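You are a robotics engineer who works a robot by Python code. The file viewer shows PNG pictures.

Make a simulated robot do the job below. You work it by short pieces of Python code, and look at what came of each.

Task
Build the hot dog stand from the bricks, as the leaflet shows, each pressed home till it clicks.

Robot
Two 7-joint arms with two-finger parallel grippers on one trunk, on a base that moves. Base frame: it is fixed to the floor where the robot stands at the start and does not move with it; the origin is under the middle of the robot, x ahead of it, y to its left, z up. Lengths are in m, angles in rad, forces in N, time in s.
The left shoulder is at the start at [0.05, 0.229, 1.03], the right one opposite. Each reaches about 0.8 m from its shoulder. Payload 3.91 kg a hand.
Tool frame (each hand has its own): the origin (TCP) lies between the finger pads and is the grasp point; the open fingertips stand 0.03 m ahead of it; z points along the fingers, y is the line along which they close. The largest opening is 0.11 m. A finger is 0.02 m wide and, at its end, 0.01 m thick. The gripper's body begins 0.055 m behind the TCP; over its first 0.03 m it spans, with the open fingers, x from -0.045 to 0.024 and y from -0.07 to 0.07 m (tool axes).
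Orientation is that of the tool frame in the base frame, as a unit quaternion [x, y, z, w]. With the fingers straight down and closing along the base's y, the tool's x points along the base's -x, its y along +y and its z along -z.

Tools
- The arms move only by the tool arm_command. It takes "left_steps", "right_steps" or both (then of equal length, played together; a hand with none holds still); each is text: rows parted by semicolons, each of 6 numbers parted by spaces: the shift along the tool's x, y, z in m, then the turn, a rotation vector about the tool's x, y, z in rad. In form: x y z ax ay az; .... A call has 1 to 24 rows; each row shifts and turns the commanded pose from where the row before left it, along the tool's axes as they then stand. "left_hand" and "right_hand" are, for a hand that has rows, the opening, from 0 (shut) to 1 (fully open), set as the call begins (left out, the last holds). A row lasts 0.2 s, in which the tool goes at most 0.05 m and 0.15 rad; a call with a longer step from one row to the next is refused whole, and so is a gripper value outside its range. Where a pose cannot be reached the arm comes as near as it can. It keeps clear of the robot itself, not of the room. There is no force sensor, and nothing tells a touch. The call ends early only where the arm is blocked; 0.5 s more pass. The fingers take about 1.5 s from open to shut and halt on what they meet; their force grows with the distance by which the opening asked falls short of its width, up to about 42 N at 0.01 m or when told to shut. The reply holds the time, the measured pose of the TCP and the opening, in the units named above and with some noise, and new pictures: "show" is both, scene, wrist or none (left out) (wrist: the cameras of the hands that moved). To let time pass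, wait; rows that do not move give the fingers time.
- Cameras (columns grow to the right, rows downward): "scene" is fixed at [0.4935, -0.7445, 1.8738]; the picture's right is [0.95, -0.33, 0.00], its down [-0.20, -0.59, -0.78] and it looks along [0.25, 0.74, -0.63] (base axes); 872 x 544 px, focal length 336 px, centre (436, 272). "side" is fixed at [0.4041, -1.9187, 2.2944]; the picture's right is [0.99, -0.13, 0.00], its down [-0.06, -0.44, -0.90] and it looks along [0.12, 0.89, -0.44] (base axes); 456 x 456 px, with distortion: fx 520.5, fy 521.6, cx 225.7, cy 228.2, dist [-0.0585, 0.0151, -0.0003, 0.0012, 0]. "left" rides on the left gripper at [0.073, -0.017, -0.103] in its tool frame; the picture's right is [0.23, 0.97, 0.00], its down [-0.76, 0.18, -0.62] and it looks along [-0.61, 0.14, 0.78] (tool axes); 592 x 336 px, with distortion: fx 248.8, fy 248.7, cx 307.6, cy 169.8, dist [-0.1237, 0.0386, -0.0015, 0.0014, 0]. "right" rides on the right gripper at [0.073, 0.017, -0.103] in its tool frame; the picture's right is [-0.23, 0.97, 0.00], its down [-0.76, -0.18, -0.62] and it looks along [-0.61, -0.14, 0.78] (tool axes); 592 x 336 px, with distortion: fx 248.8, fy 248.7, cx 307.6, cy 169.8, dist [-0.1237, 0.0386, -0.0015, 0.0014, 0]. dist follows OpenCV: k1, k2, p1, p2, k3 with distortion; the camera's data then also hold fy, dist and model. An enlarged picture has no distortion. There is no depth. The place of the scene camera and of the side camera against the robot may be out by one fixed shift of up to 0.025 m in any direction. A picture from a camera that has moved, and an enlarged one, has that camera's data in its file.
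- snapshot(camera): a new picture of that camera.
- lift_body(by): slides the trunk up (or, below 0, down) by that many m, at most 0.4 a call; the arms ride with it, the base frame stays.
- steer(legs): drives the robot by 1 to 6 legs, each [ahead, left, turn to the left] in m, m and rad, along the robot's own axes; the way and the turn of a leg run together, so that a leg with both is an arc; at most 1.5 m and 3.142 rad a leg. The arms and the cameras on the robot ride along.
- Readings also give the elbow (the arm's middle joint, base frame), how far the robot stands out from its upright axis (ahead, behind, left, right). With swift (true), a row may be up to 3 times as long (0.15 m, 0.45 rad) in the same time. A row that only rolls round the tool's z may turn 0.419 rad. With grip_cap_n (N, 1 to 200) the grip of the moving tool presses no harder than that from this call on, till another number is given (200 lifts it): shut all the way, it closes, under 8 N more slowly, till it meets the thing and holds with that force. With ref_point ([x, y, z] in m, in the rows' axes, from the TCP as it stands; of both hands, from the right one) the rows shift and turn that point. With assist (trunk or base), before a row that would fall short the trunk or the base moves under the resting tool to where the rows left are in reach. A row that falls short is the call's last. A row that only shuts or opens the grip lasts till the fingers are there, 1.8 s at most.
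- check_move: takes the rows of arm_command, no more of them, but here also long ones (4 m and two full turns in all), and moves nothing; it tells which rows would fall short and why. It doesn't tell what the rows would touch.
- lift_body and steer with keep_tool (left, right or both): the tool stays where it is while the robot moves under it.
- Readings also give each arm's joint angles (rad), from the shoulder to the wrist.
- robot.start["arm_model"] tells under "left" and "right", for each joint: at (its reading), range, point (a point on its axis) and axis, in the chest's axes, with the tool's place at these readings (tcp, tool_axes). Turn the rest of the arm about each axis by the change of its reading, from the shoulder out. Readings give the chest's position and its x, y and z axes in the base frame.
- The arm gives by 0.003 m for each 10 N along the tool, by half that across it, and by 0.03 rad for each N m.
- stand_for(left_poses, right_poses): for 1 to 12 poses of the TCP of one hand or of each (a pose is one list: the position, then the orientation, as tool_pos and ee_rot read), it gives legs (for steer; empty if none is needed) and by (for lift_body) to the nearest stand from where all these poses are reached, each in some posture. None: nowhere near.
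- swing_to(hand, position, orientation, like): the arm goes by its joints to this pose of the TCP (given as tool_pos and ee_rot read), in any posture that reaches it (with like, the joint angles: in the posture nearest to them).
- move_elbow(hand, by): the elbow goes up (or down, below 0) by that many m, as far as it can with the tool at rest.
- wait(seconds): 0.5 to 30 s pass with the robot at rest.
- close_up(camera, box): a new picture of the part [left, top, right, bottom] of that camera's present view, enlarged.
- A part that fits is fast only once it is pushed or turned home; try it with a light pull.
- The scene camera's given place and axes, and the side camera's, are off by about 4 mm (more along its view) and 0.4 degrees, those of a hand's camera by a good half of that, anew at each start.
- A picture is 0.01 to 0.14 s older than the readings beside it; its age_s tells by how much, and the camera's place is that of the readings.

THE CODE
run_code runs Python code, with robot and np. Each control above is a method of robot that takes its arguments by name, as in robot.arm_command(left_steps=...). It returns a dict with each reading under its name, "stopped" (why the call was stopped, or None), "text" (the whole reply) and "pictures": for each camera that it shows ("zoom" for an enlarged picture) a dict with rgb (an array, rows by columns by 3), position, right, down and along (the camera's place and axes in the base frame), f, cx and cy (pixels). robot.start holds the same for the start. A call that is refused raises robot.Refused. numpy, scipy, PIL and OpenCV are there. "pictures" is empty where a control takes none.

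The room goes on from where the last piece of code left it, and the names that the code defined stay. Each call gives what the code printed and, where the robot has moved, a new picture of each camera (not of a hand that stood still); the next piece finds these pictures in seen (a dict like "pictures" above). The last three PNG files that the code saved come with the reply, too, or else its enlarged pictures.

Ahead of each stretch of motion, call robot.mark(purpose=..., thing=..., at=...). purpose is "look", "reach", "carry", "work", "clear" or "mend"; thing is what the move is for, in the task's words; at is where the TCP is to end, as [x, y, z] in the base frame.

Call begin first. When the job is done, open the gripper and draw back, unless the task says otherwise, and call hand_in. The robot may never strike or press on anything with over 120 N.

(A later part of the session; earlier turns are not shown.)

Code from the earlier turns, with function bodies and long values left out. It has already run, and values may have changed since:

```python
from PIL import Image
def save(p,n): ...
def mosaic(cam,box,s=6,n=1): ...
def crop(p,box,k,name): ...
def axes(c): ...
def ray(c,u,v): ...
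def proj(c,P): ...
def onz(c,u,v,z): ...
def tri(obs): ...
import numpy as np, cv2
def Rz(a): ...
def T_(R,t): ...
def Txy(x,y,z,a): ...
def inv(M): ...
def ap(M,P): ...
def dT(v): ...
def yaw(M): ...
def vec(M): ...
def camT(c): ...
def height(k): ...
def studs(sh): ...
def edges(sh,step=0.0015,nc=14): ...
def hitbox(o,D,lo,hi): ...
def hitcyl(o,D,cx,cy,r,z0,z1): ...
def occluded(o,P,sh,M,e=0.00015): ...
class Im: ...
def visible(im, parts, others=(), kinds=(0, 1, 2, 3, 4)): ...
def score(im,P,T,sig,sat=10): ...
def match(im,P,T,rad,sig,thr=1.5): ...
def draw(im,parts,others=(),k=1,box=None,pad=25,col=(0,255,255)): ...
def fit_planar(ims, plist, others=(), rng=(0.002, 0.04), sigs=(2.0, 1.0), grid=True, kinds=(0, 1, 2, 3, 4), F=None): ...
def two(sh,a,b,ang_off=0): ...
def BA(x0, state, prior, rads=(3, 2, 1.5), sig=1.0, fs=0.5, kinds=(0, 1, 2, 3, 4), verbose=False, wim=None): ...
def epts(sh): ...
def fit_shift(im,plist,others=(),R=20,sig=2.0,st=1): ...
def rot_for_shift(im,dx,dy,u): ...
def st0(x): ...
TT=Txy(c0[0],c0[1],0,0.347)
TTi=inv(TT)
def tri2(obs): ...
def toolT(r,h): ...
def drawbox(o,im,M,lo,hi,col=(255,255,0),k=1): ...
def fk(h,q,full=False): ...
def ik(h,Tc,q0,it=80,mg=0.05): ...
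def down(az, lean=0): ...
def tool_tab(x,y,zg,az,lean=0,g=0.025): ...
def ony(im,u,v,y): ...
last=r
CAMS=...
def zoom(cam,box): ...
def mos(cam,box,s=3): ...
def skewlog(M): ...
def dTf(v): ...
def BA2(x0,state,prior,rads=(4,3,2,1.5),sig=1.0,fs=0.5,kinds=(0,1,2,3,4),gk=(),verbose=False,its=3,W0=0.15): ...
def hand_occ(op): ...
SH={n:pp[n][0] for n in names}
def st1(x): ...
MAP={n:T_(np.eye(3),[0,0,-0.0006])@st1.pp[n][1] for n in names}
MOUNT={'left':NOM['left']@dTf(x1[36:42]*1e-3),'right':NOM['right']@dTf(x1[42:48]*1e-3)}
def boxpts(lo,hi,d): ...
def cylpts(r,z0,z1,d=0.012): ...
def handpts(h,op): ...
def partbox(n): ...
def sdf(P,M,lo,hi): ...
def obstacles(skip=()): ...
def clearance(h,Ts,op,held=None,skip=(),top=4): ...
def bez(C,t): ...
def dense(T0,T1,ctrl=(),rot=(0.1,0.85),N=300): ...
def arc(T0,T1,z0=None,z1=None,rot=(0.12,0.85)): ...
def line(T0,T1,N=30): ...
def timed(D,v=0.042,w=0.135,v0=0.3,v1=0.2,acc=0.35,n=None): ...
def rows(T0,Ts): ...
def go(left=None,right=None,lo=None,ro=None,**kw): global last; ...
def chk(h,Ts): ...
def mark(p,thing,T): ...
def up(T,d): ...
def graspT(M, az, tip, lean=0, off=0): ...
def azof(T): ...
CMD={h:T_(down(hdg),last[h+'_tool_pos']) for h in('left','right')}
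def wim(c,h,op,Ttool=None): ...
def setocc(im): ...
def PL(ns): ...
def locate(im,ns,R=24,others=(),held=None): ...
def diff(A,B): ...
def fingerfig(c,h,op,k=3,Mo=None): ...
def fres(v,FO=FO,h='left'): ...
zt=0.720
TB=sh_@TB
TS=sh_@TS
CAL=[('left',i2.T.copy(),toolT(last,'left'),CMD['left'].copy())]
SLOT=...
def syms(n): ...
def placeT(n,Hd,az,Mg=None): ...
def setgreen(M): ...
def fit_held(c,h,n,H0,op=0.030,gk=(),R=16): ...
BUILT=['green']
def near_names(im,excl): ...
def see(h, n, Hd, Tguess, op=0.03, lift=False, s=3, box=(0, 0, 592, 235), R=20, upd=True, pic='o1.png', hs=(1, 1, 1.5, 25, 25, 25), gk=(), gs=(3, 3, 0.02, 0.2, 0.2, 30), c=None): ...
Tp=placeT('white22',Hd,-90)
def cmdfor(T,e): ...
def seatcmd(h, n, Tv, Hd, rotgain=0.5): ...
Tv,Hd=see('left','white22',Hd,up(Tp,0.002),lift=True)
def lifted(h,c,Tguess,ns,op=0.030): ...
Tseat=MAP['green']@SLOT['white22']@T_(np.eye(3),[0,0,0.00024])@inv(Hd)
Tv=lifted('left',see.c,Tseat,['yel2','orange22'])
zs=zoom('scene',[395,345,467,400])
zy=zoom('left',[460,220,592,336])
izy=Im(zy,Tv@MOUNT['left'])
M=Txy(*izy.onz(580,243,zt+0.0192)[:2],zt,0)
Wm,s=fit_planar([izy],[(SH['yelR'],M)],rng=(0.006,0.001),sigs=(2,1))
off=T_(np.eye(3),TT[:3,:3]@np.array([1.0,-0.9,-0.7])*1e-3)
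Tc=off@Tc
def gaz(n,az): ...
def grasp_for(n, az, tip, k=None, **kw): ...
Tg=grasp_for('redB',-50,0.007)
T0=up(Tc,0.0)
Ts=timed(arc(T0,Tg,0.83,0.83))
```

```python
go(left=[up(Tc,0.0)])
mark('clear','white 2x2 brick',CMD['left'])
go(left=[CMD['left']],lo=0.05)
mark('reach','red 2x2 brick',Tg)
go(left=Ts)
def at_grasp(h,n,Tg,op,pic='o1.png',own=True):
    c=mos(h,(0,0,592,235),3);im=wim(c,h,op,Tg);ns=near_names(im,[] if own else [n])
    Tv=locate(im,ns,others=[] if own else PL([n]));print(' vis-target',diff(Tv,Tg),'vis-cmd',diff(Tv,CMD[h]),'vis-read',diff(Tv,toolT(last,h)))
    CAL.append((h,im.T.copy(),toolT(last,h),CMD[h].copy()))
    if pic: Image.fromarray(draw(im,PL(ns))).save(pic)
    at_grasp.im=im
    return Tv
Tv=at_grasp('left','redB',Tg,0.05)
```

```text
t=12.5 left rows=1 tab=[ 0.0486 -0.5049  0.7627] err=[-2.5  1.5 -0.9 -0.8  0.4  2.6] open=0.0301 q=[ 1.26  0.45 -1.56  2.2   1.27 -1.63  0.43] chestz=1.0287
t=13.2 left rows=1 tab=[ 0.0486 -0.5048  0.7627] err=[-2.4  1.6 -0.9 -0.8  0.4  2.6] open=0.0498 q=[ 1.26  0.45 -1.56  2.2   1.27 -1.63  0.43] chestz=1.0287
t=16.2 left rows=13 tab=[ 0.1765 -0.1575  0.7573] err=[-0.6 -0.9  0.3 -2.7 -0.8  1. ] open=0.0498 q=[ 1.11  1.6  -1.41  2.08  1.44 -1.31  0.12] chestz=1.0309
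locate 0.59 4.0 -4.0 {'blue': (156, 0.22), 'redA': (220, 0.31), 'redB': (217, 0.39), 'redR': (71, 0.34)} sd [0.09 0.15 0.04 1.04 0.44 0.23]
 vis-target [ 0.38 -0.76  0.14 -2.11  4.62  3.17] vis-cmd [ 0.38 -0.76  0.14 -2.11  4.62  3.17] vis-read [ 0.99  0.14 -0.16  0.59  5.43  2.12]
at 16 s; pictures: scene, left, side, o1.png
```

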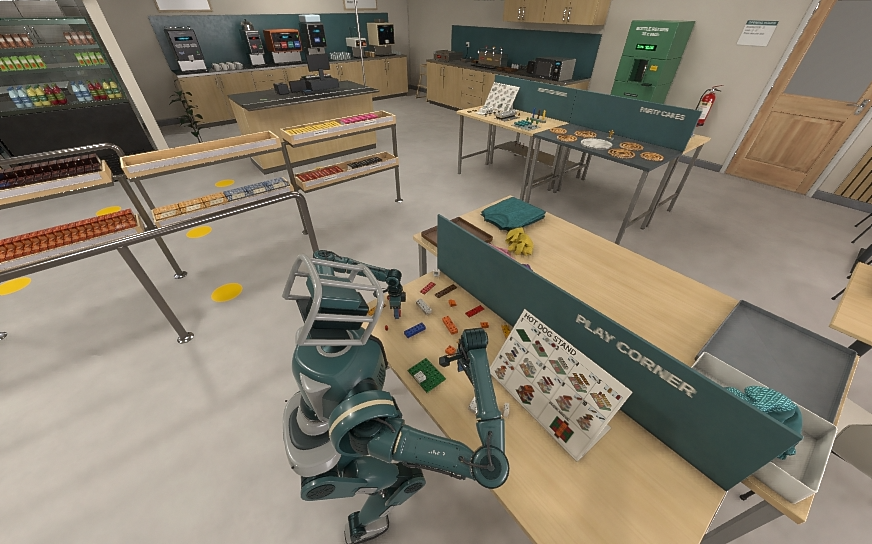

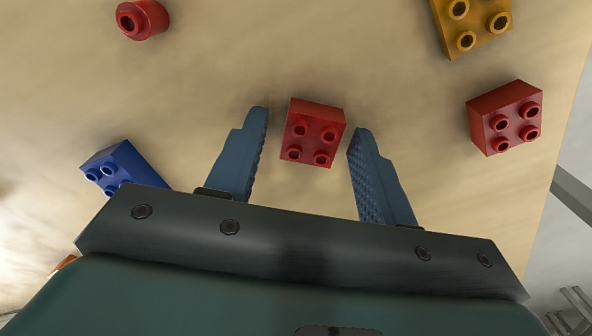

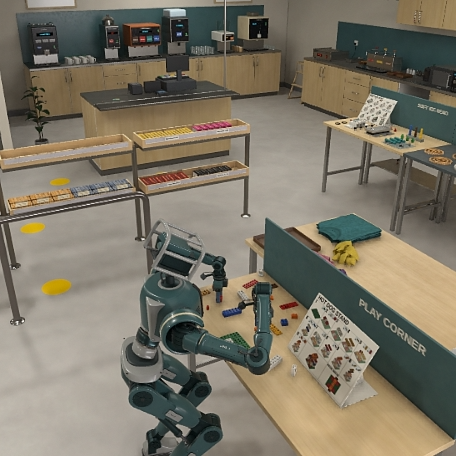

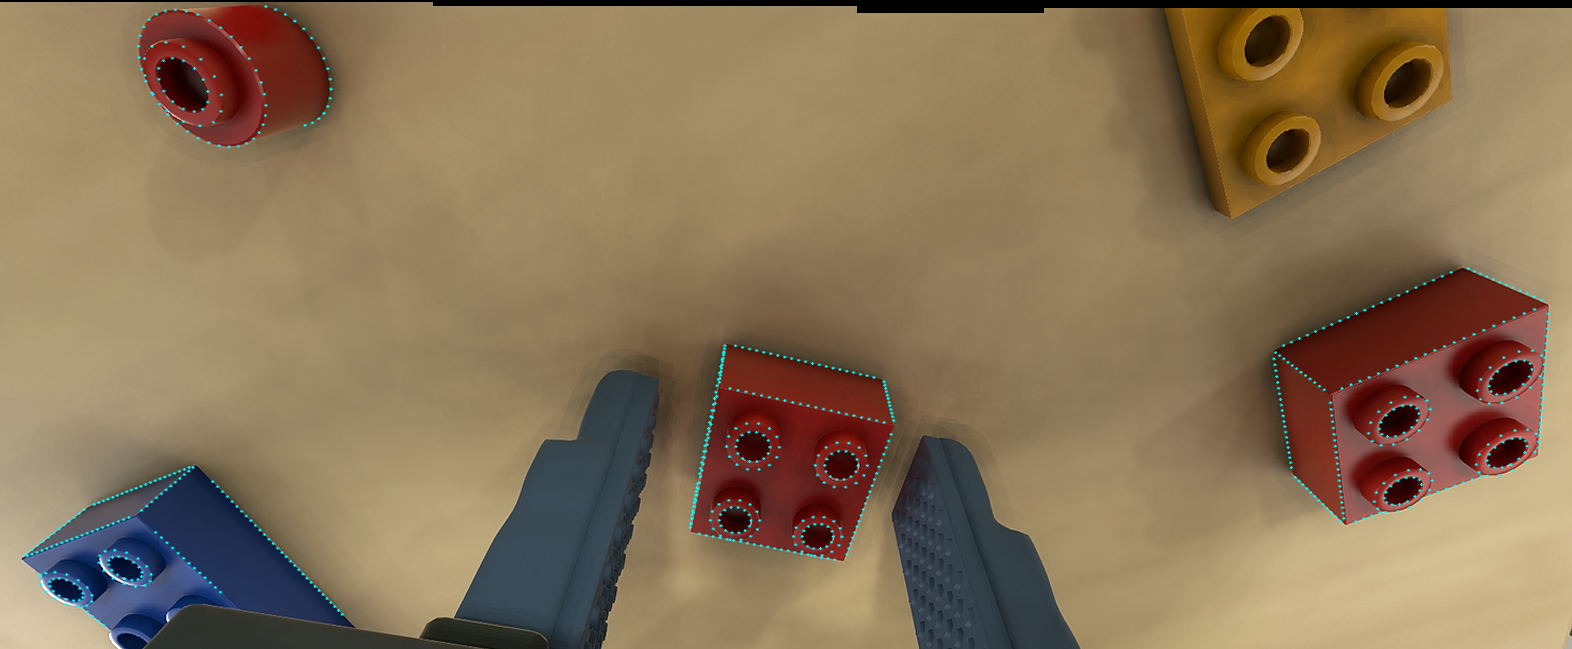

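```python
lib10=r'''
def scene_im(P,s=6,cam='scene',half=(40,40)):
    W,H,f0,cx0,cy0=CAMS[cam];Tc=TB if cam=='scene' else TS
    q=ap(inv(Tc),P);u=np.array([cx0+f0*q[0]/q[2],cy0+f0*q[1]/q[2]])
    c=mos(cam,(u[0]-half[0],u[1]-half[1],u[0]+half[0],u[1]+half[1]),s);im=Im(c,Tc.copy());im.kinds=(0,1,2,4);return im
def stand_scene(pic=None,upd=True):
    im=scene_im(MAP['green'][:3,3]+[0,0,0.04]);Mg=MAP['green'].copy()
    x,cov=BA2(np.zeros(3),lambda x:[(im,TB,[(SH[b],Mg@Txy(x[0]*1e-3,x[1]*1e-3,0,x[2]*1e-3)@SLOT[b]) for b in BUILT],[])],lambda x:x/np.array([3,3,30]),rads=(4,3,2,1.5))
    print('stand by scene camera',np.round(x,2),{BUILT[b]:s for (a,b),s in BA2.stats.items()})
    if upd: setgreen(Mg@Txy(x[0]*1e-3,x[1]*1e-3,0,x[2]*1e-3))
    if pic: Image.fromarray(draw(im,PL(BUILT),k=3)).save(pic)
    return im
def grip(h,n,Tv,op=0.030,pic='o1.png',box=(200,0,420,235)):
    go(**{h:[CMD[h]],h[0]+'o':0.0})
    c=mos(h,box,4);H0=inv(Tv)@MAP[n]
    Hd,im=fit_held(c,h,n,H0,op);print(' vs before grip',np.round(vec(inv(H0)@Hd)*1e3,2))
    if pic: Image.fromarray(draw(im,[(SH[n],Hd)],pad=60)).save(pic)
    return Hd
def shiftg(T,dx,dy,dz): return T_(np.eye(3),MAP['green'][:3,:3]@[dx,dy,dz])@T
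def safe(h,Ts,op,held=None,lim=1.5,skip=()):
    D=[]
    for a,b in zip([CMD[h]]+Ts[:-1],Ts): D+=line(a,b,4)[1:]
    c=clearance(h,D[3:],op,held,skip=skip,top=5);print('clear',len(Ts),c)
    assert c[0][1][0]>=lim,'too close'
    assert len(Ts)<=24
    t=robot.check_move(**{h+'_steps':rows(CMD[h],Ts)})['text'];assert 'every row is in reach' in t,t
def pull(h,n,Hd,Tc,Tseat,d=0.003,op=0.030,pic='o1.png'):
    go(**{h:[up(Tc,-0.003),up(Tc,0.001),up(Tc,d)]})
    c=mos(h,(0,0,592,235),3);im=wim(c,h,op,Tseat);Hc=inv(MOUNT[h])@Hd
    # stand relative to the hand, and hand relative to the loose pieces
    S0=inv(im.T)@MAP['green'];T0=im.T.copy()
    v,dx,dy=fit_shift(im,PL(BUILT),[(SH[n],T0@Hc)],R=12,sig=2.0,st=2)
    x,cov=BA2(np.zeros(12),lambda x:[(im,T0,[(SH[b],MAP['green']@dTf(x[:6]*1e-3)@SLOT[b]) for b in BUILT]+[(SH[n],T0@Hc@dTf(x[6:]*1e-3))],[])],lambda x:x/np.array([2,2,2,20,20,20,1,1,1,20,20,20]),rads=(6,4,3,2,1.5))
    g=MAP['green']@dTf(x[:6]*1e-3);e=diff(T0@Hc@dTf(x[6:]*1e-3),g@SLOT[n])
    print('PULL: stand shift in picture',round(v,2),dx,dy,'piece-seat',e,'slip',np.round(x[6:],2))
    if pic: Image.fromarray(draw(im,[(SH[b],g@SLOT[b]) for b in BUILT]+[(SH[n],T0@Hc@dTf(x[6:]*1e-3))])).save(pic)
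    ns=near_names(im,BUILT+[n])
    if ns: lifted(h,c,Tseat,ns,op)
    return e
'''
open('lib10.py','w').write(lib10);exec(lib10)
stand_scene()
Hd=grip('left','redB',Tv)
Tp=placeT('redB',Hd,-90);Th=shiftg(Tp,0.0025,0,0.009)
Ts=timed(arc(CMD['left'],up(Th,0.018),0.83,0.83),v1=0.35)+[up(Th,0.008),up(Th,0.002),Th]
safe('left',Ts,0.03,('redB',Hd))
mark('carry','red 2x2 brick',Tp)
go(left=Ts)
Tv,Hd=see('left','redB',Hd,Th,pic='o2.png')
```

```text
stand by scene camera [ 0.26 -0.18  0.53] {'green': (1010, 0.28), 'white22': (211, 0.17)}
t=17.0 left rows=1 tab=[ 0.1764 -0.1575  0.7574] err=[-0.7 -0.9  0.4 -1.  -1.8  1. ] open=0.0305 q=[ 1.11  1.6  -1.41  2.08  1.44 -1.31  0.12] chestz=1.0309
held redB 0.63 -6.0 0.0 {(0, 0): (187, 0.21)} pos [ 0.26 -0.28 37.57] zaxis [    3.8     3.3 -1000. ] xaxis [-1000.     -3.3    -3.8] sd [0.15 0.14 0.24 6.09 4.31 4.53]
 vs before grip [ 0.42 -0.83 -0.43 -7.8  -1.42 -0.16]
clear 16 [(('held', 'white22'), (2.5, 37)), (('held', 'green'), (4.7, 44)), (('finger', 'white22'), (8.7, 40)), (('finger', 'green'), (12.2, 44)), (('held', 'table'), (15.4, 44))]
t=20.5 left rows=16 tab=[ 0.0506 -0.5395  0.7733] err=[-0.5  1.4  0.3 -0.4 -1.6  1.2] open=0.0305 q=[ 1.29  0.34 -1.56  2.1   1.3  -1.64  0.45] chestz=1.0311
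see 0.64 -8.0 0.0 0.58 0.0 1.0 {'green': (867, 0.21), 'white22': (238, 0.2), 'redB': (160, 0.36), 'orange22': (86, 0.17)}
 stand moved [ 0.02 -0.34  0.   -0.   -0.    0.34] sd [0.61 0.18 0.02 0.2  0.2  4.46] | vis-cmd [ 0.71  0.51  0.38  1.16 -4.52 -0.57] vis-read [ 1.17 -0.88  0.05  1.53 -2.91 -1.75]
 slip in hand [-0.18  0.05  0.15  0.98  7.67  4.56] | PIECE-SEAT (table axes) [ 1.28 -1.73  9.53  8.82 -5.45  3.67]
at 21 s; pictures: scene, left, side, o1.png, o2.png
```

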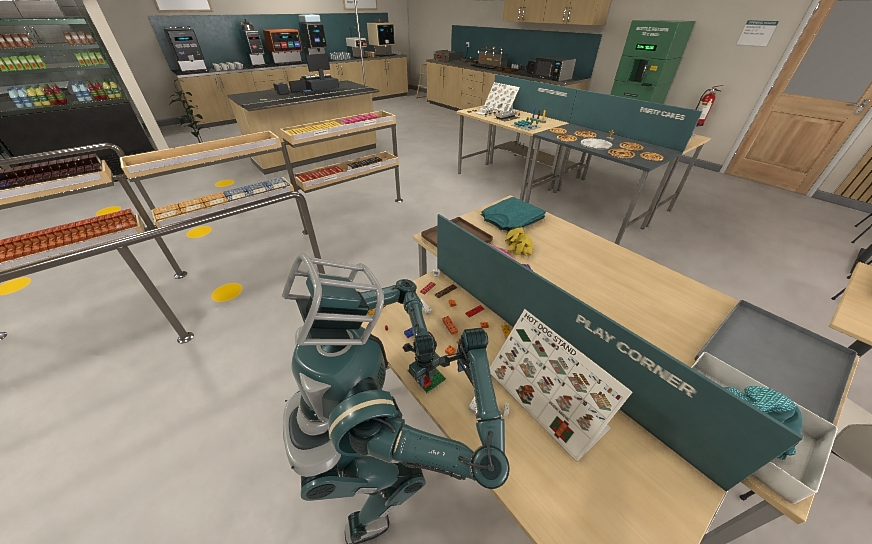

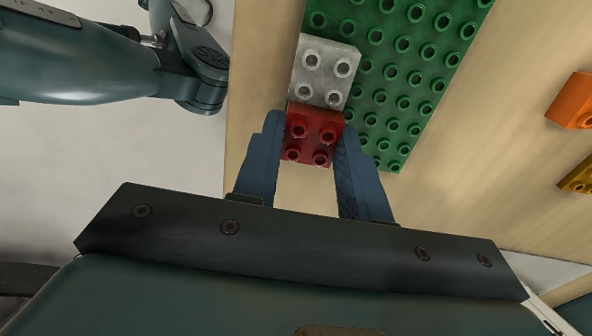

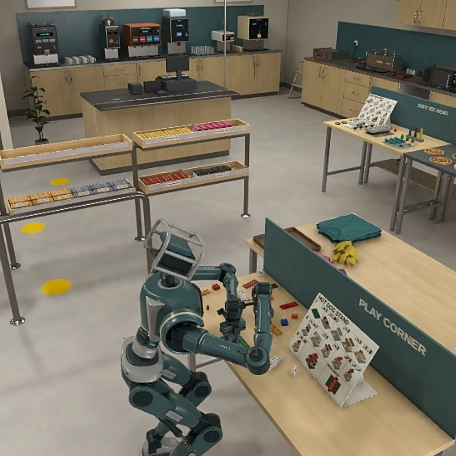

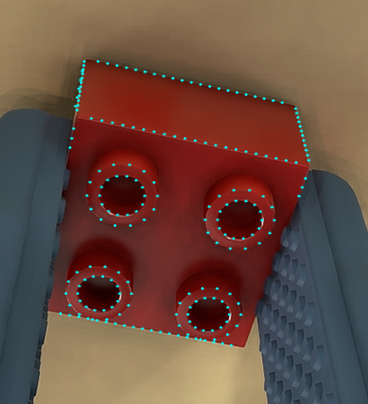

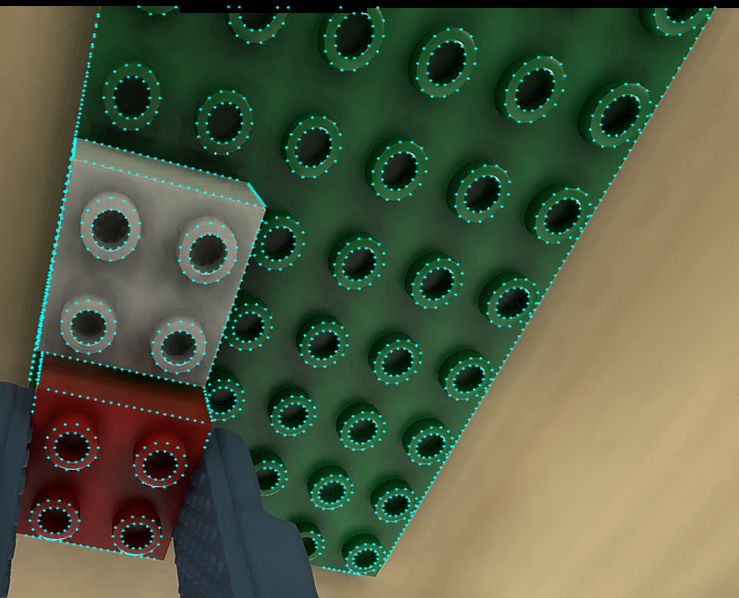

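```python
def seat(h,n,Tv,Hd,op=0.030,d=0.0,**kw):
    Tc=seatcmd(h,n,Tv,Hd);Tp=MAP['green']@SLOT[n]@inv(Hd)
    mark('work',NAME[n],Tp)
    go(**{h:[up(Tc,0.0068),up(Tc,0.0045),up(Tc,0.002),up(Tc,d)]})
    Tv,Hn=see(h,n,Hd,up(Tp,0.0028),op=op,hs=(0.3,0.3,0.3,6,6,6),**kw)
    return Tc,Tv,Hn
def press(h,n,Tc,Hd,d,op=0.030,**kw):
    Tp=MAP['green']@SLOT[n]@inv(Hd);z0=CMD[h][2,3]-Tc[2,3];k=max(1,int(np.ceil((z0+d)/0.0035)))
    go(**{h:[up(Tc,z0+(-d-z0)*(i+1)/k) for i in range(k)]})
    return see(h,n,Hd,up(Tp,0.0005),op=op,hs=(0.5,0.5,0.5,8,8,8),**kw)
NAME={'white22':'white 2x2 brick','redA':'red 2x2 brick','redB':'red 2x2 brick','white2':'white 2x6 brick','white1':'white 2x6 brick','yel1':'yellow 2x6 plate','yel2':'yellow 2x6 plate','yel3':'yellow 2x6 plate','redR':'red round brick','yelR':'yellow round brick','blue':'blue 2x6 brick','win1':'white window','win2':'white window','redp1':'red 2x6 plate','redp2':'red 2x6 plate','orange6':'orange 2x6 brick','brown':'brown 2x8 plate','orange22':'orange 2x2 brick','slope1':'orange slope','slope2':'orange slope'}
Hd=Hd@inv(dTf(np.array([-0.18,0.05,0.15,0.98,7.67,4.56])*0.7e-3))
Tc,Tv,Hd=seat('left','redB',Tv,Hd)
if see.e[2]<3.7 and np.abs(see.e[:2]).max()<0.6:
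    Tv,Hd=press('left','redB',Tc,Hd,0.009,pic='o2.png')
```

```text
t=21.5 left rows=4 tab=[ 0.0503 -0.5371  0.7665] err=[ 0.4  1.8  3.  -1.9 -6.3 -1.4] open=0.0305 q=[ 1.28  0.34 -1.57  2.1   1.28 -1.63  0.46] chestz=1.0313
see 0.68 0.0 0.0 0.53 0.0 1.0 {'green': (855, 0.2), 'white22': (227, 0.2), 'redB': (156, 0.33), 'orange22': (53, 0.12)}
 stand moved [ 0.13 -0.6  -0.   -0.01 -0.   -0.49] sd [0.67 0.19 0.02 0.2  0.2  4.91] | vis-cmd [-0.12  0.37  3.26  1.24 -6.71 -2.01] vis-read [-0.49 -1.45  0.31  3.15 -0.4  -0.63]
 slip in hand [ 0.03  0.06  0.07  0.57 -0.83 -0.38] | PIECE-SEAT (table axes) [-0.08 -0.05  2.96  0.99 -5.17 -1.11]
t=22.5 left rows=3 tab=[ 0.0501 -0.5378  0.7633] err=[ 0.1  1.2  8.8 -3.3  2.5 -1.4] open=0.0305 q=[ 1.27  0.34 -1.57  2.1   1.28 -1.62  0.44] chestz=1.0324
see 0.64 0.0 0.0 0.59 0.0 0.0 {'green': (892, 0.22), 'white22': (235, 0.25), 'redB': (141, 0.24), 'orange22': (42, 0.09)}
 stand moved [0.23 0.11 0.   0.   0.   1.15] sd [0.7  0.2  0.02 0.2  0.2  5.02] | vis-cmd [ 0.32  0.2   9.23 -1.93  0.53 -2.1 ] vis-read [ 0.19 -0.96  0.48  1.34 -2.   -0.74]
 slip in hand [ 0.01  0.    0.14  1.54 -2.39  0.94] | PIECE-SEAT (table axes) [-0.05 -0.09  0.07 -4.57  0.52 -1.4 ]
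at 22 s; pictures: scene, left, side, o1.png, o2.png
```

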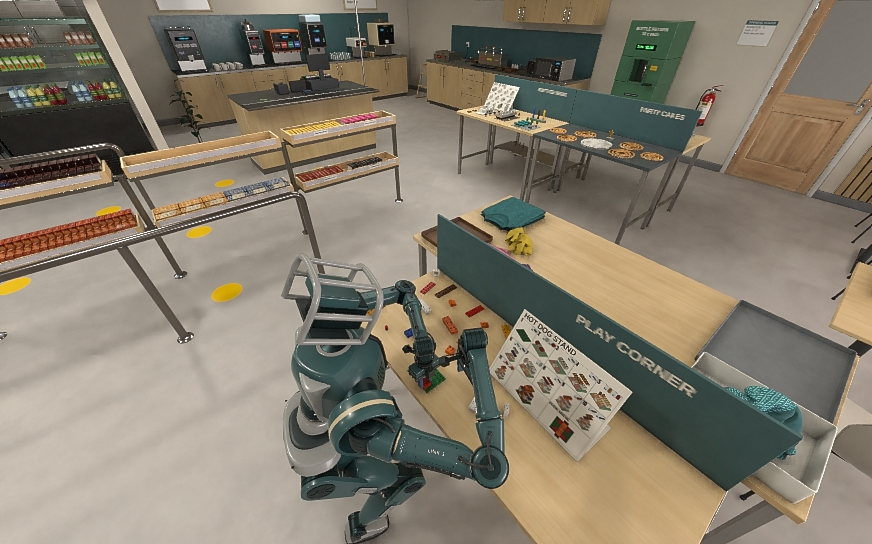

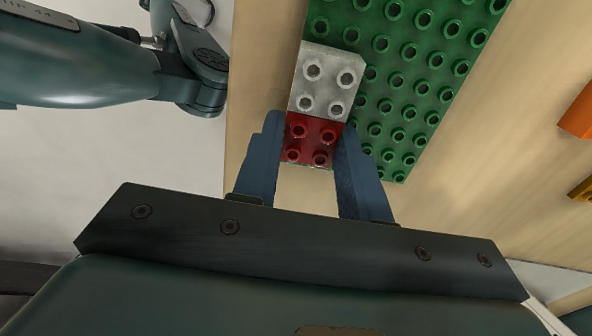

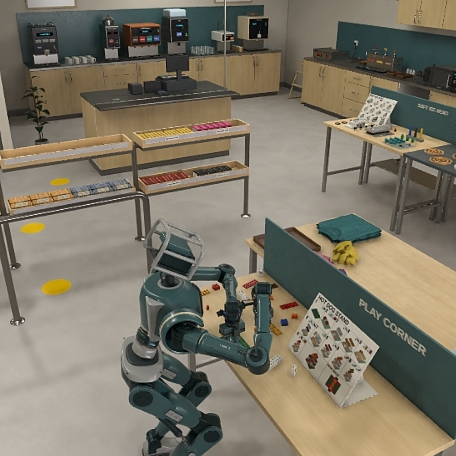

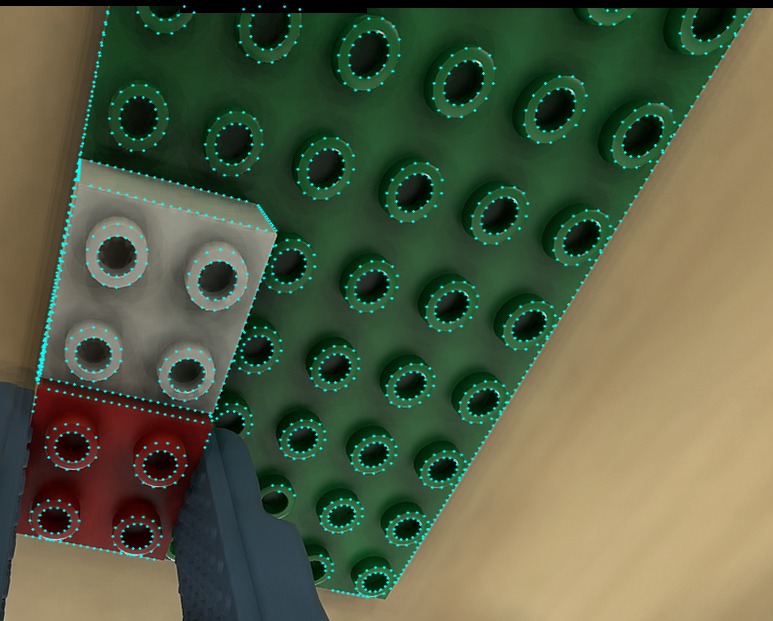

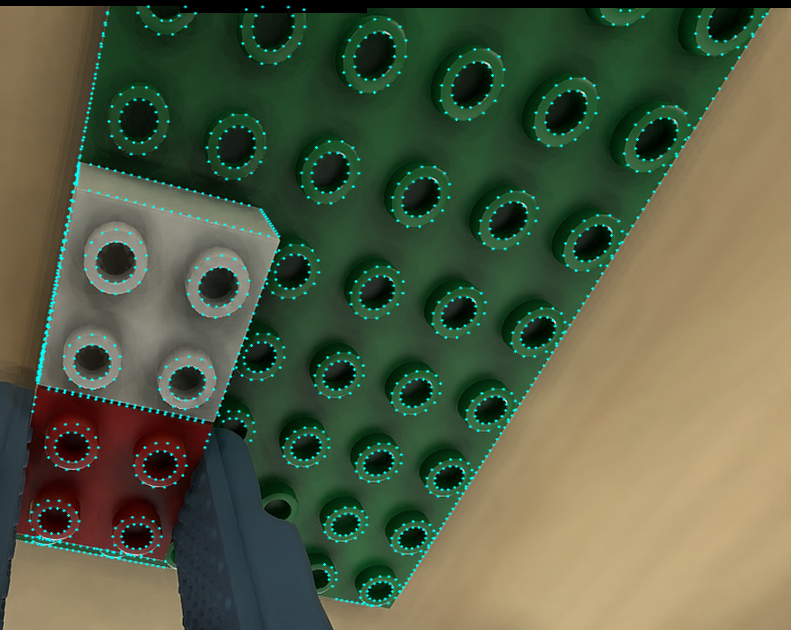

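```python
Tseat=Tv.copy();ez=see.e[2]
e=pull('left','redB',Hd,Tc,Tseat)
def finish(h,n,Tc,op=0.05):
    go(**{h:[up(Tc,0.0)]})
    BUILT.append(n);setgreen(MAP['green'])
    mark('clear',NAME[n],CMD[h]);go(**{h:[CMD[h]],h[0]+'o':op})
if abs(e[2]-ez)<0.4:
    finish('left','redB',Tc)
    Tg=grasp_for('redA',-85,0.007);print(azof(Tg))
    Ts=timed(arc(CMD['left'],Tg,0.83,0.83));safe('left',Ts,0.05)
    mark('reach',NAME['redA'],Tg);go(left=Ts)
    Tv=at_grasp('left','redA',Tg,0.05,pic='o2.png');stand_scene('o3.png')
```

```text
t=23.3 left rows=3 tab=[ 0.0489 -0.5379  0.7671] err=[-1.1  1.1  0.6 -1.  -0.7 -4.1] open=0.0305 q=[ 1.28  0.34 -1.57  2.1   1.28 -1.63  0.45] chestz=1.0322
PULL: stand shift in picture 0.69 0.0 0.0 piece-seat [-0.04 -0.07  0.13 -5.54  1.73 -0.84] slip [-0.03 -0.01  0.09  0.29 -1.66  0.46]
lift [0.7   0.003] {(0, 0): (48, 0.13)} hand vs seated [ 0.1   0.25  2.87  1.35 -0.26 -0.33] vis-cmd [ 0.43  0.45  0.1  -0.57  0.27 -2.44]
t=23.8 left rows=1 tab=[ 0.0484 -0.538   0.7634] err=[-1.5  0.9 -0.1 -1.  -0.7 -4.1] open=0.0305 q=[ 1.27  0.34 -1.57  2.1   1.28 -1.63  0.45] chestz=1.0323
t=24.6 left rows=1 tab=[ 0.0485 -0.538   0.7634] err=[-1.4  1.  -0.1 -1.  -0.7 -4.1] open=0.0505 q=[ 1.27  0.34 -1.57  2.1   1.28 -1.63  0.45] chestz=1.0323
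-84.5767781677277
clear 17 [(('finger', 'table'), (7.0, 47)), (('finger', 'redA'), (8.5, 43)), (('finger', 'redB'), (11.7, 0)), (('finger', 'white22'), (11.8, 0)), (('finger', 'yel1'), (12.3, 46))]
t=28.5 left rows=17 tab=[ 0.2122 -0.0455  0.7557] err=[-0.4  2.  -1.3 -0.4 -2.8 -2.5] open=0.0505 q=[ 1.11  1.66 -1.4   1.75  1.56 -1.27 -1.13] chestz=1.0272
locate 0.63 -2.0 2.0 {'yel1': (551, 0.28), 'redp1': (238, 0.31), 'redA': (237, 0.31)} sd [0.09 0.22 0.04 1.36 0.52 0.36]
 vis-target [ 0.07  0.14 -0.58 -1.46 -1.89 -1.02] vis-cmd [ 0.07  0.14 -0.58 -1.46 -1.89 -1.02] vis-read [ 0.46 -1.9   0.72 -1.11  0.92  1.45]
stand by scene camera [-0.24  0.02  0.91] {'green': (955, 0.28), 'white22': (184, 0.18), 'redB': (198, 0.27)}
at 28 s; pictures: scene, left, side, o1.png, o2.png, o3.png
```

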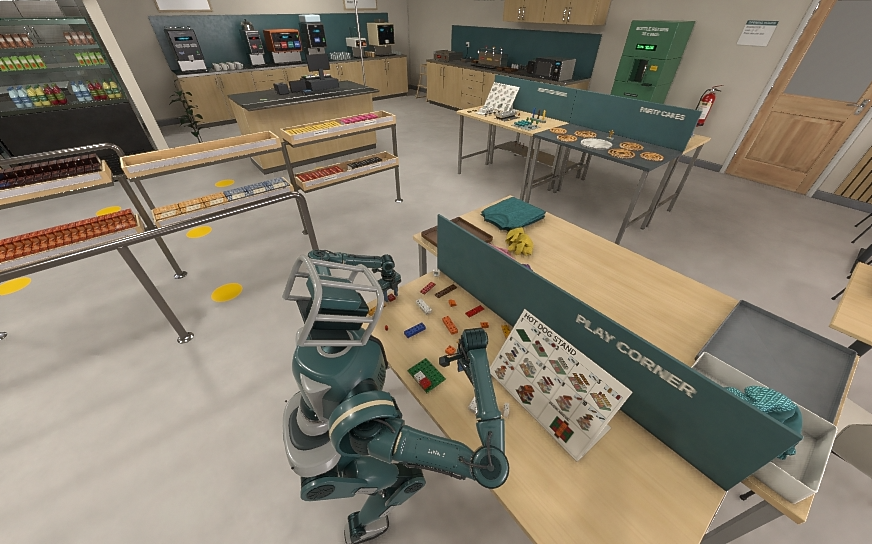

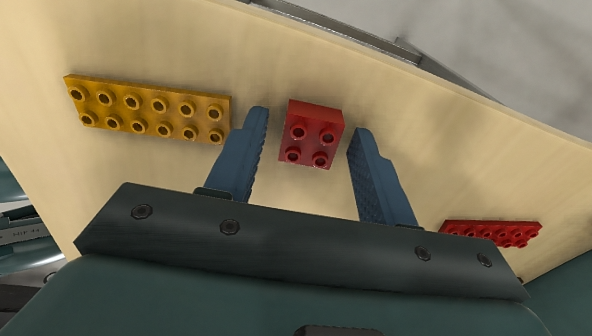

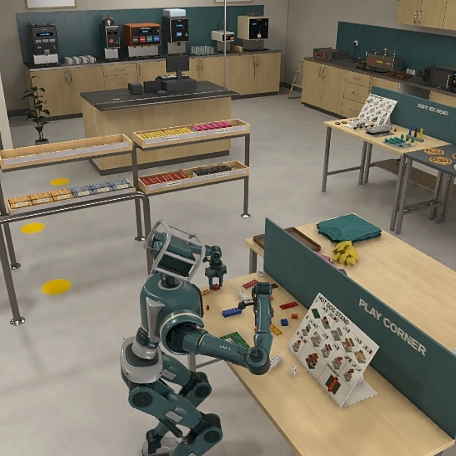

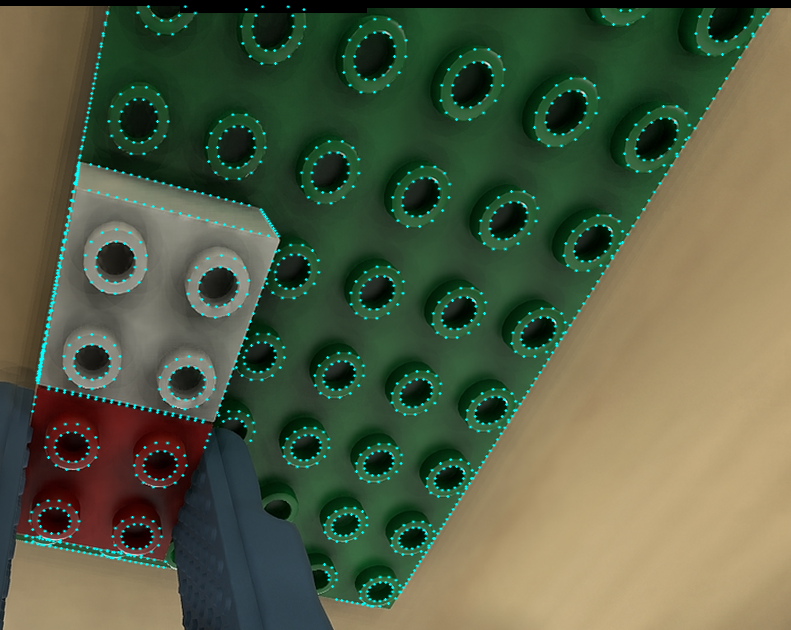

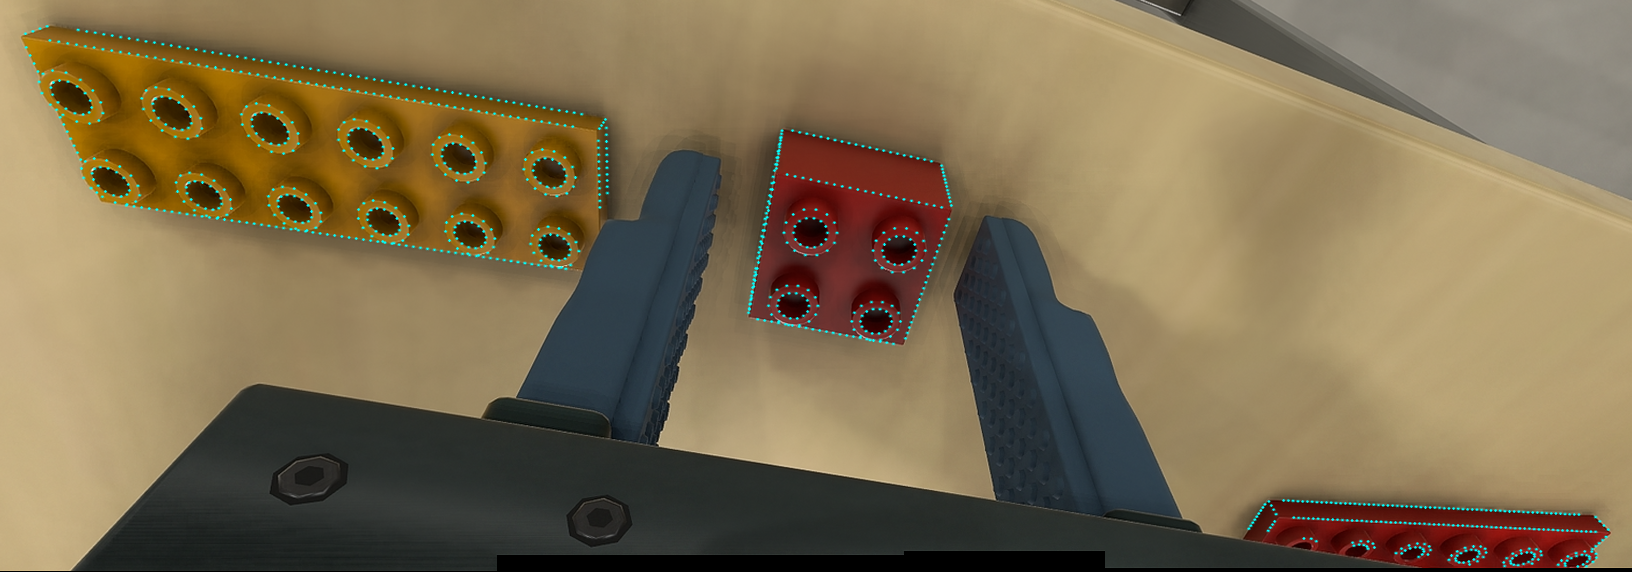

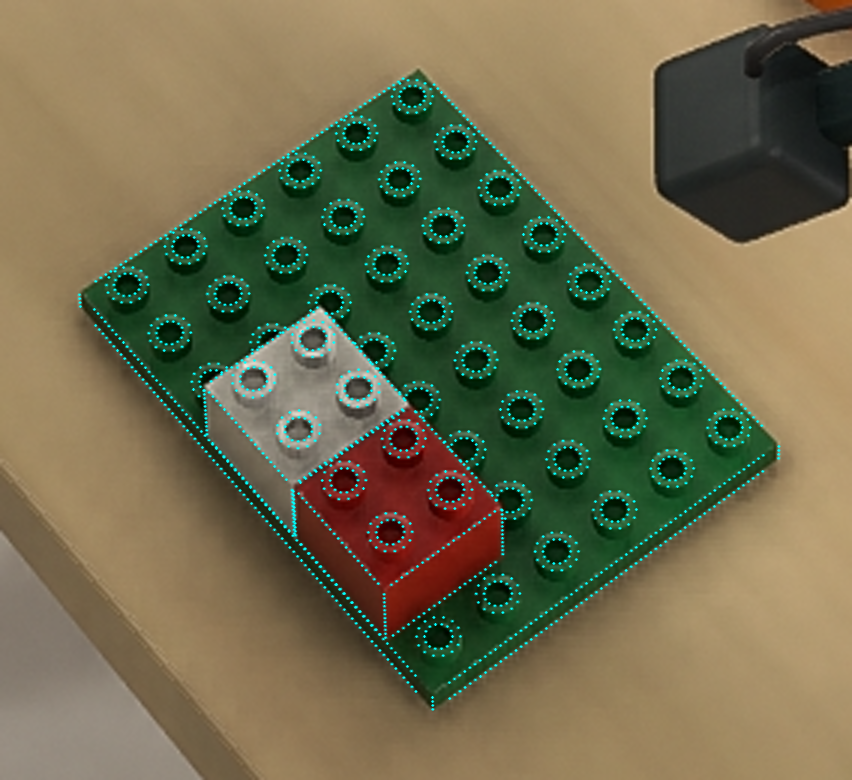

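```python
n='redA'
Hd=grip('left',n,Tv,pic=None)
Tp=placeT(n,Hd,-90);Th=shiftg(Tp,-0.0025,0,0.009)
Ts=timed(arc(CMD['left'],up(Th,0.018),0.83,0.83),v1=0.35)+[up(Th,0.008),up(Th,0.002),Th]
safe('left',Ts,0.03,(n,Hd))
mark('carry',NAME[n],Tp)
go(left=Ts)
Tv,Hd=see('left',n,Hd,Th,pic='o1.png',hs=(0.3,0.3,0.3,6,6,6))
assert np.abs(see.e[:2]).max()<4 and 7<see.e[2]<11
Tc,Tv,Hd=seat('left',n,Tv,Hd,pic=None)
if see.e[2]<3.7 and np.abs(see.e[:2]).max()<0.6:
    Tv,Hd=press('left',n,Tc,Hd,0.009,pic='o2.png')
```

```text
t=29.2 left rows=1 tab=[ 0.2122 -0.0455  0.7557] err=[-0.4  2.  -1.3 -0.4 -2.8 -2.5] open=0.0302 q=[ 1.11  1.66 -1.4   1.75  1.56 -1.27 -1.13] chestz=1.0272
held redA 0.6 0.0 0.0 {(0, 0): (196, 0.38)} pos [-0.26 -0.25 37.07] zaxis [   -3.3     6.8 -1000. ] xaxis [-1000.     -1.5     3.3] sd [0.16 0.15 0.26 6.43 4.35 4.83]
 vs before grip [ 0.19 -0.1  -0.65 -5.05  1.69 -2.56]
clear 17 [(('held', 'white22'), (2.5, 42)), (('held', 'green'), (4.7, 47)), (('finger', 'white22'), (8.8, 42)), (('finger', 'green'), (11.6, 47)), (('held', 'table'), (15.4, 47))]
t=33.0 left rows=17 tab=[ 0.0482 -0.4707  0.7705] err=[-1.4  0.6 -2.   1.8 -1.5  2.7] open=0.0302 q=[ 1.26  0.57 -1.55  2.31  1.27 -1.64  0.43] chestz=1.0308
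see 0.67 0.0 2.0 0.68 0.0 1.0 {'green': (608, 0.21), 'white22': (129, 0.19), 'redB': (26, 0.31), 'redA': (198, 0.34), 'yel2': (406, 0.24), 'orange22': (246, 0.25)}
 stand moved [-0.02 -0.26  0.   -0.02  0.01 -0.09] sd [0.17 0.13 0.02 0.2  0.2  1.06] | vis-cmd [-0.4   0.07 -0.12  5.13 -1.38  2.62] vis-read [ 0.98 -0.57  1.85  3.3   0.15 -0.11]
 slip in hand [-0.02  0.09  0.2   2.33  0.09  0.38] | PIECE-SEAT (table axes) [-0.02  2.76  9.08  5.24 -3.73  3.08]
t=34.2 left rows=4 tab=[ 0.0481 -0.4731  0.7656] err=[-1.6  0.8  2.2  5.6 -5.   4.3] open=0.0302 q=[ 1.25  0.56 -1.56  2.3   1.25 -1.63  0.43] chestz=1.0309
see 0.67 0.0 0.0 0.67 0.0 1.0 {'green': (604, 0.23), 'white22': (134, 0.17), 'redB': (9, 0.77), 'redA': (201, 0.34), 'yel2': (326, 0.23), 'orange22': (236, 0.24)}
 stand moved [ 0.18  0.16  0.   -0.02  0.    1.11] sd [0.18 0.13 0.02 0.2  0.2  1.12] | vis-cmd [-0.33 -0.37  2.61  7.05 -4.34  3.9 ] vis-read [ 1.3  -1.17  0.39  1.44  0.68 -0.37]
 slip in hand [-0.05  0.01  0.09  1.42 -0.17  0.65] | PIECE-SEAT (table axes) [ 0.07 -0.1   2.81  4.39 -6.26  2.36]
t=35.0 left rows=3 tab=[ 0.0482 -0.473   0.7614] err=[-1.5  1.   7.   3.3 -1.8  2.6] open=0.0302 q=[ 1.25  0.56 -1.57  2.29  1.24 -1.62  0.42] chestz=1.0305
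see 0.65 0.0 2.0 0.67 0.0 0.0 {'green': (587, 0.2), 'white22': (137, 0.16), 'redB': (4, 0.89), 'redA': (197, 0.28), 'yel2': (299, 0.23), 'orange22': (244, 0.2)}
 stand moved [ 0.08  0.02  0.   -0.01  0.    0.28] sd [0.18 0.13 0.02 0.2  0.2  1.13] | vis-cmd [-0.26 -0.47  8.55  6.95 -3.39  3.56] vis-read [ 1.2  -1.43  1.54  3.65 -1.63  0.94]
 slip in hand [-0.03  0.01  0.14  1.24 -1.82  0.53] | PIECE-SEAT (table axes) [ 0.09 -0.09 -0.11  2.48 -6.55  2.27]
at 35 s; pictures: scene, left, side, o1.png, o2.png
```

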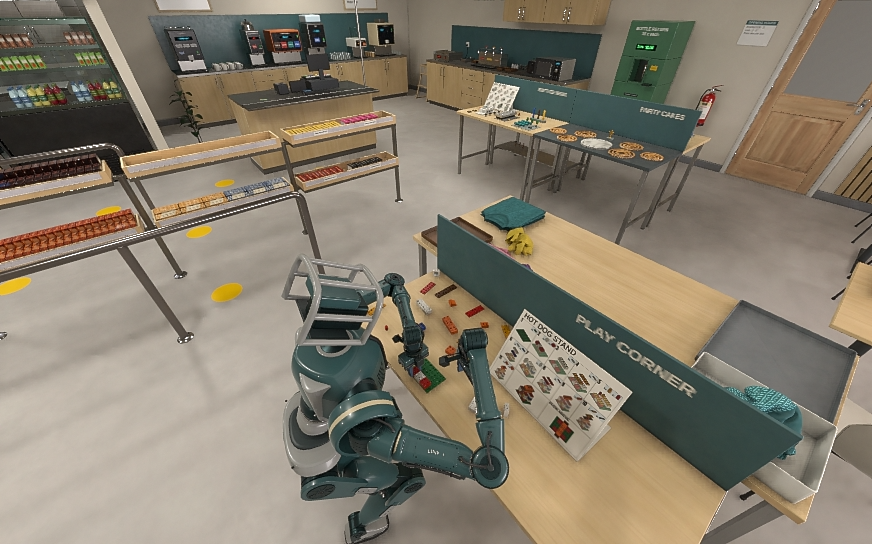

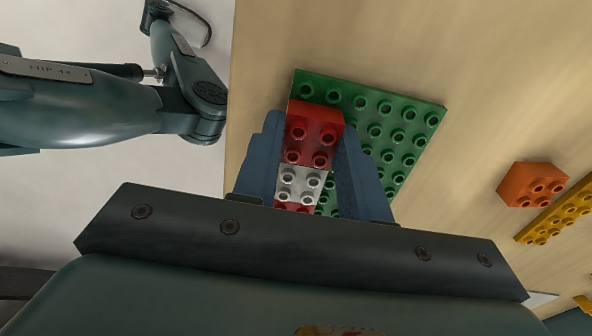

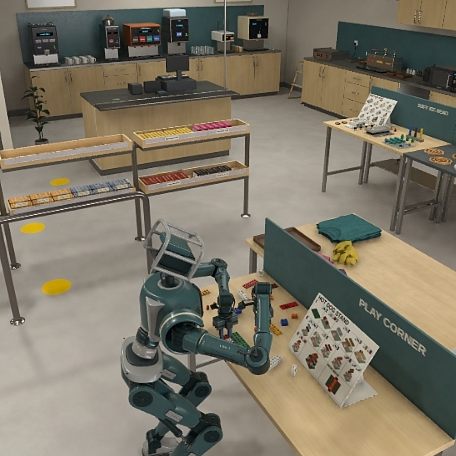

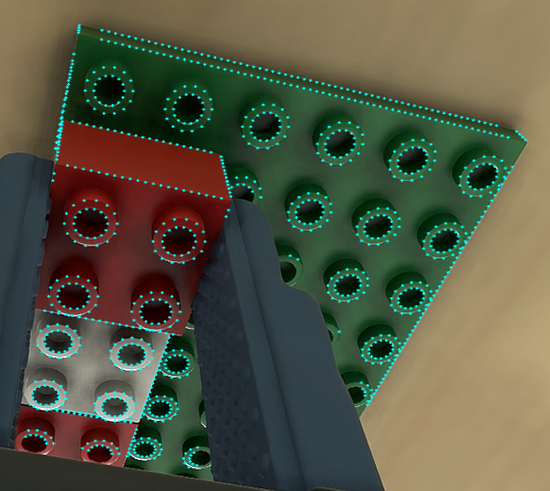

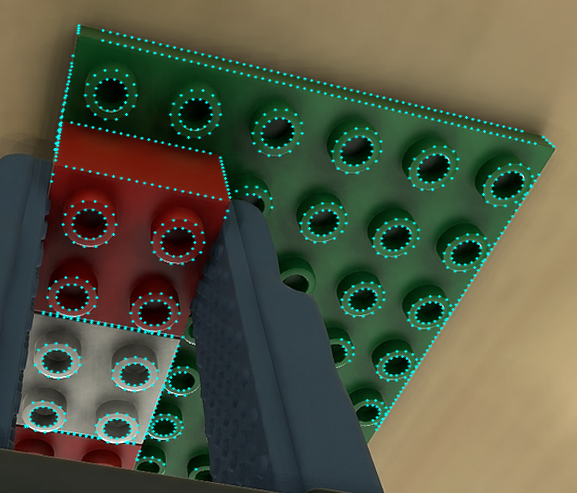

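```python
zy2=zoom('left',[505,245,592,336]);izy2=Im(zy2,see.im.T.copy())
Wm,s=fit_planar([izy,izy2],PL(['yelR']),rng=(0.003,0.001),sigs=(2,1));MAP['yelR']=Wm@MAP['yelR'];print(s,ap(TTi,MAP['yelR'][:3,3]))
Image.fromarray(draw(izy2,PL(['yelR','yel3']),k=2,pad=200)).save('o3.png')
Tseat=Tv.copy();ez=see.e[2]
e=pull('left',n,Hd,Tc,Tseat,pic=None)
if abs(e[2]-ez)<0.4:
    finish('left',n,Tc)
    n='white1';Tg=grasp_for(n,-90,0.007);print(azof(Tg))
    Ts=timed(arc(CMD['left'],Tg,0.83,0.83));safe('left',Ts,0.05)
    mark('reach',NAME[n],Tg);go(left=Ts)
    Tv=at_grasp('left',n,Tg,0.05,pic='o2.png');stand_scene('o1.png')
```

```text
0.5950851476822657 [ 0.5118 -0.6568  0.72  ]
t=36.0 left rows=3 tab=[ 0.0477 -0.4732  0.7672] err=[-2.   0.7  0.8  4.4 -3.4  4.3] open=0.0302 q=[ 1.25  0.56 -1.56  2.3   1.26 -1.63  0.43] chestz=1.0297
PULL: stand shift in picture 0.66 0.0 0.0 piece-seat [ 0.16 -0.12 -0.16  1.43 -9.52  3.62] slip [ 0.02  0.07 -0.01  2.87 -0.62  1.17]
lift [0.6645 0.004 ] {(0, 0): (334, 0.21), (0, 1): (240, 0.22)} hand vs seated [-0.47  0.28  4.46  1.22  1.35  1.07] vis-cmd [-0.73 -0.19  1.01  8.17 -2.03  4.63]
t=36.5 left rows=1 tab=[ 0.0475 -0.473   0.7641] err=[-2.2  0.9  0.7  4.4 -3.4  4.3] open=0.0302 q=[ 1.25  0.56 -1.57  2.3   1.25 -1.63  0.43] chestz=1.0298
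t=37.1 left rows=1 tab=[ 0.0477 -0.4729  0.7642] err=[-2.   1.   0.8 -1.8  2.   1.5] open=0.0501 q=[ 1.25  0.57 -1.56  2.3   1.25 -1.62  0.42] chestz=1.0298
-95.5704834051229
clear 13 [(('finger', 'table'), (7.0, 35)), (('finger', 'white1'), (8.5, 31)), (('finger', 'redA'), (11.7, 0)), (('finger', 'white22'), (16.9, 0)), (('finger', 'green'), (30.5, 0))]
t=40.3 left rows=13 tab=[ 0.299  -0.1979  0.7569] err=[-1.3  1.4 -0.1 -1.1  1.7 -3.2] open=0.0501 q=[ 1.24  1.2  -1.4   1.61  1.44 -1.44 -0.99] chestz=1.0296
locate 0.65 -2.0 0.0 {'blue': (15, 0.79), 'white1': (541, 0.18), 'brown': (488, 0.26), 'slope1': (97, 0.21)} sd [0.06 0.12 0.05 0.8  0.38 0.21]
 vis-target [ 0.09  0.08  0.37  1.71  0.79 -0.26] vis-cmd [ 0.09  0.08  0.37  1.71  0.79 -0.26] vis-read [ 1.4  -1.3   0.47  2.77 -0.91  2.91]
stand by scene camera [-0.23  0.09  0.77] {'green': (892, 0.3), 'white22': (184, 0.19), 'redB': (204, 0.3), 'redA': (179, 0.29)}
at 40 s; pictures: scene, left, side, o3.png, o2.png, o1.png
```

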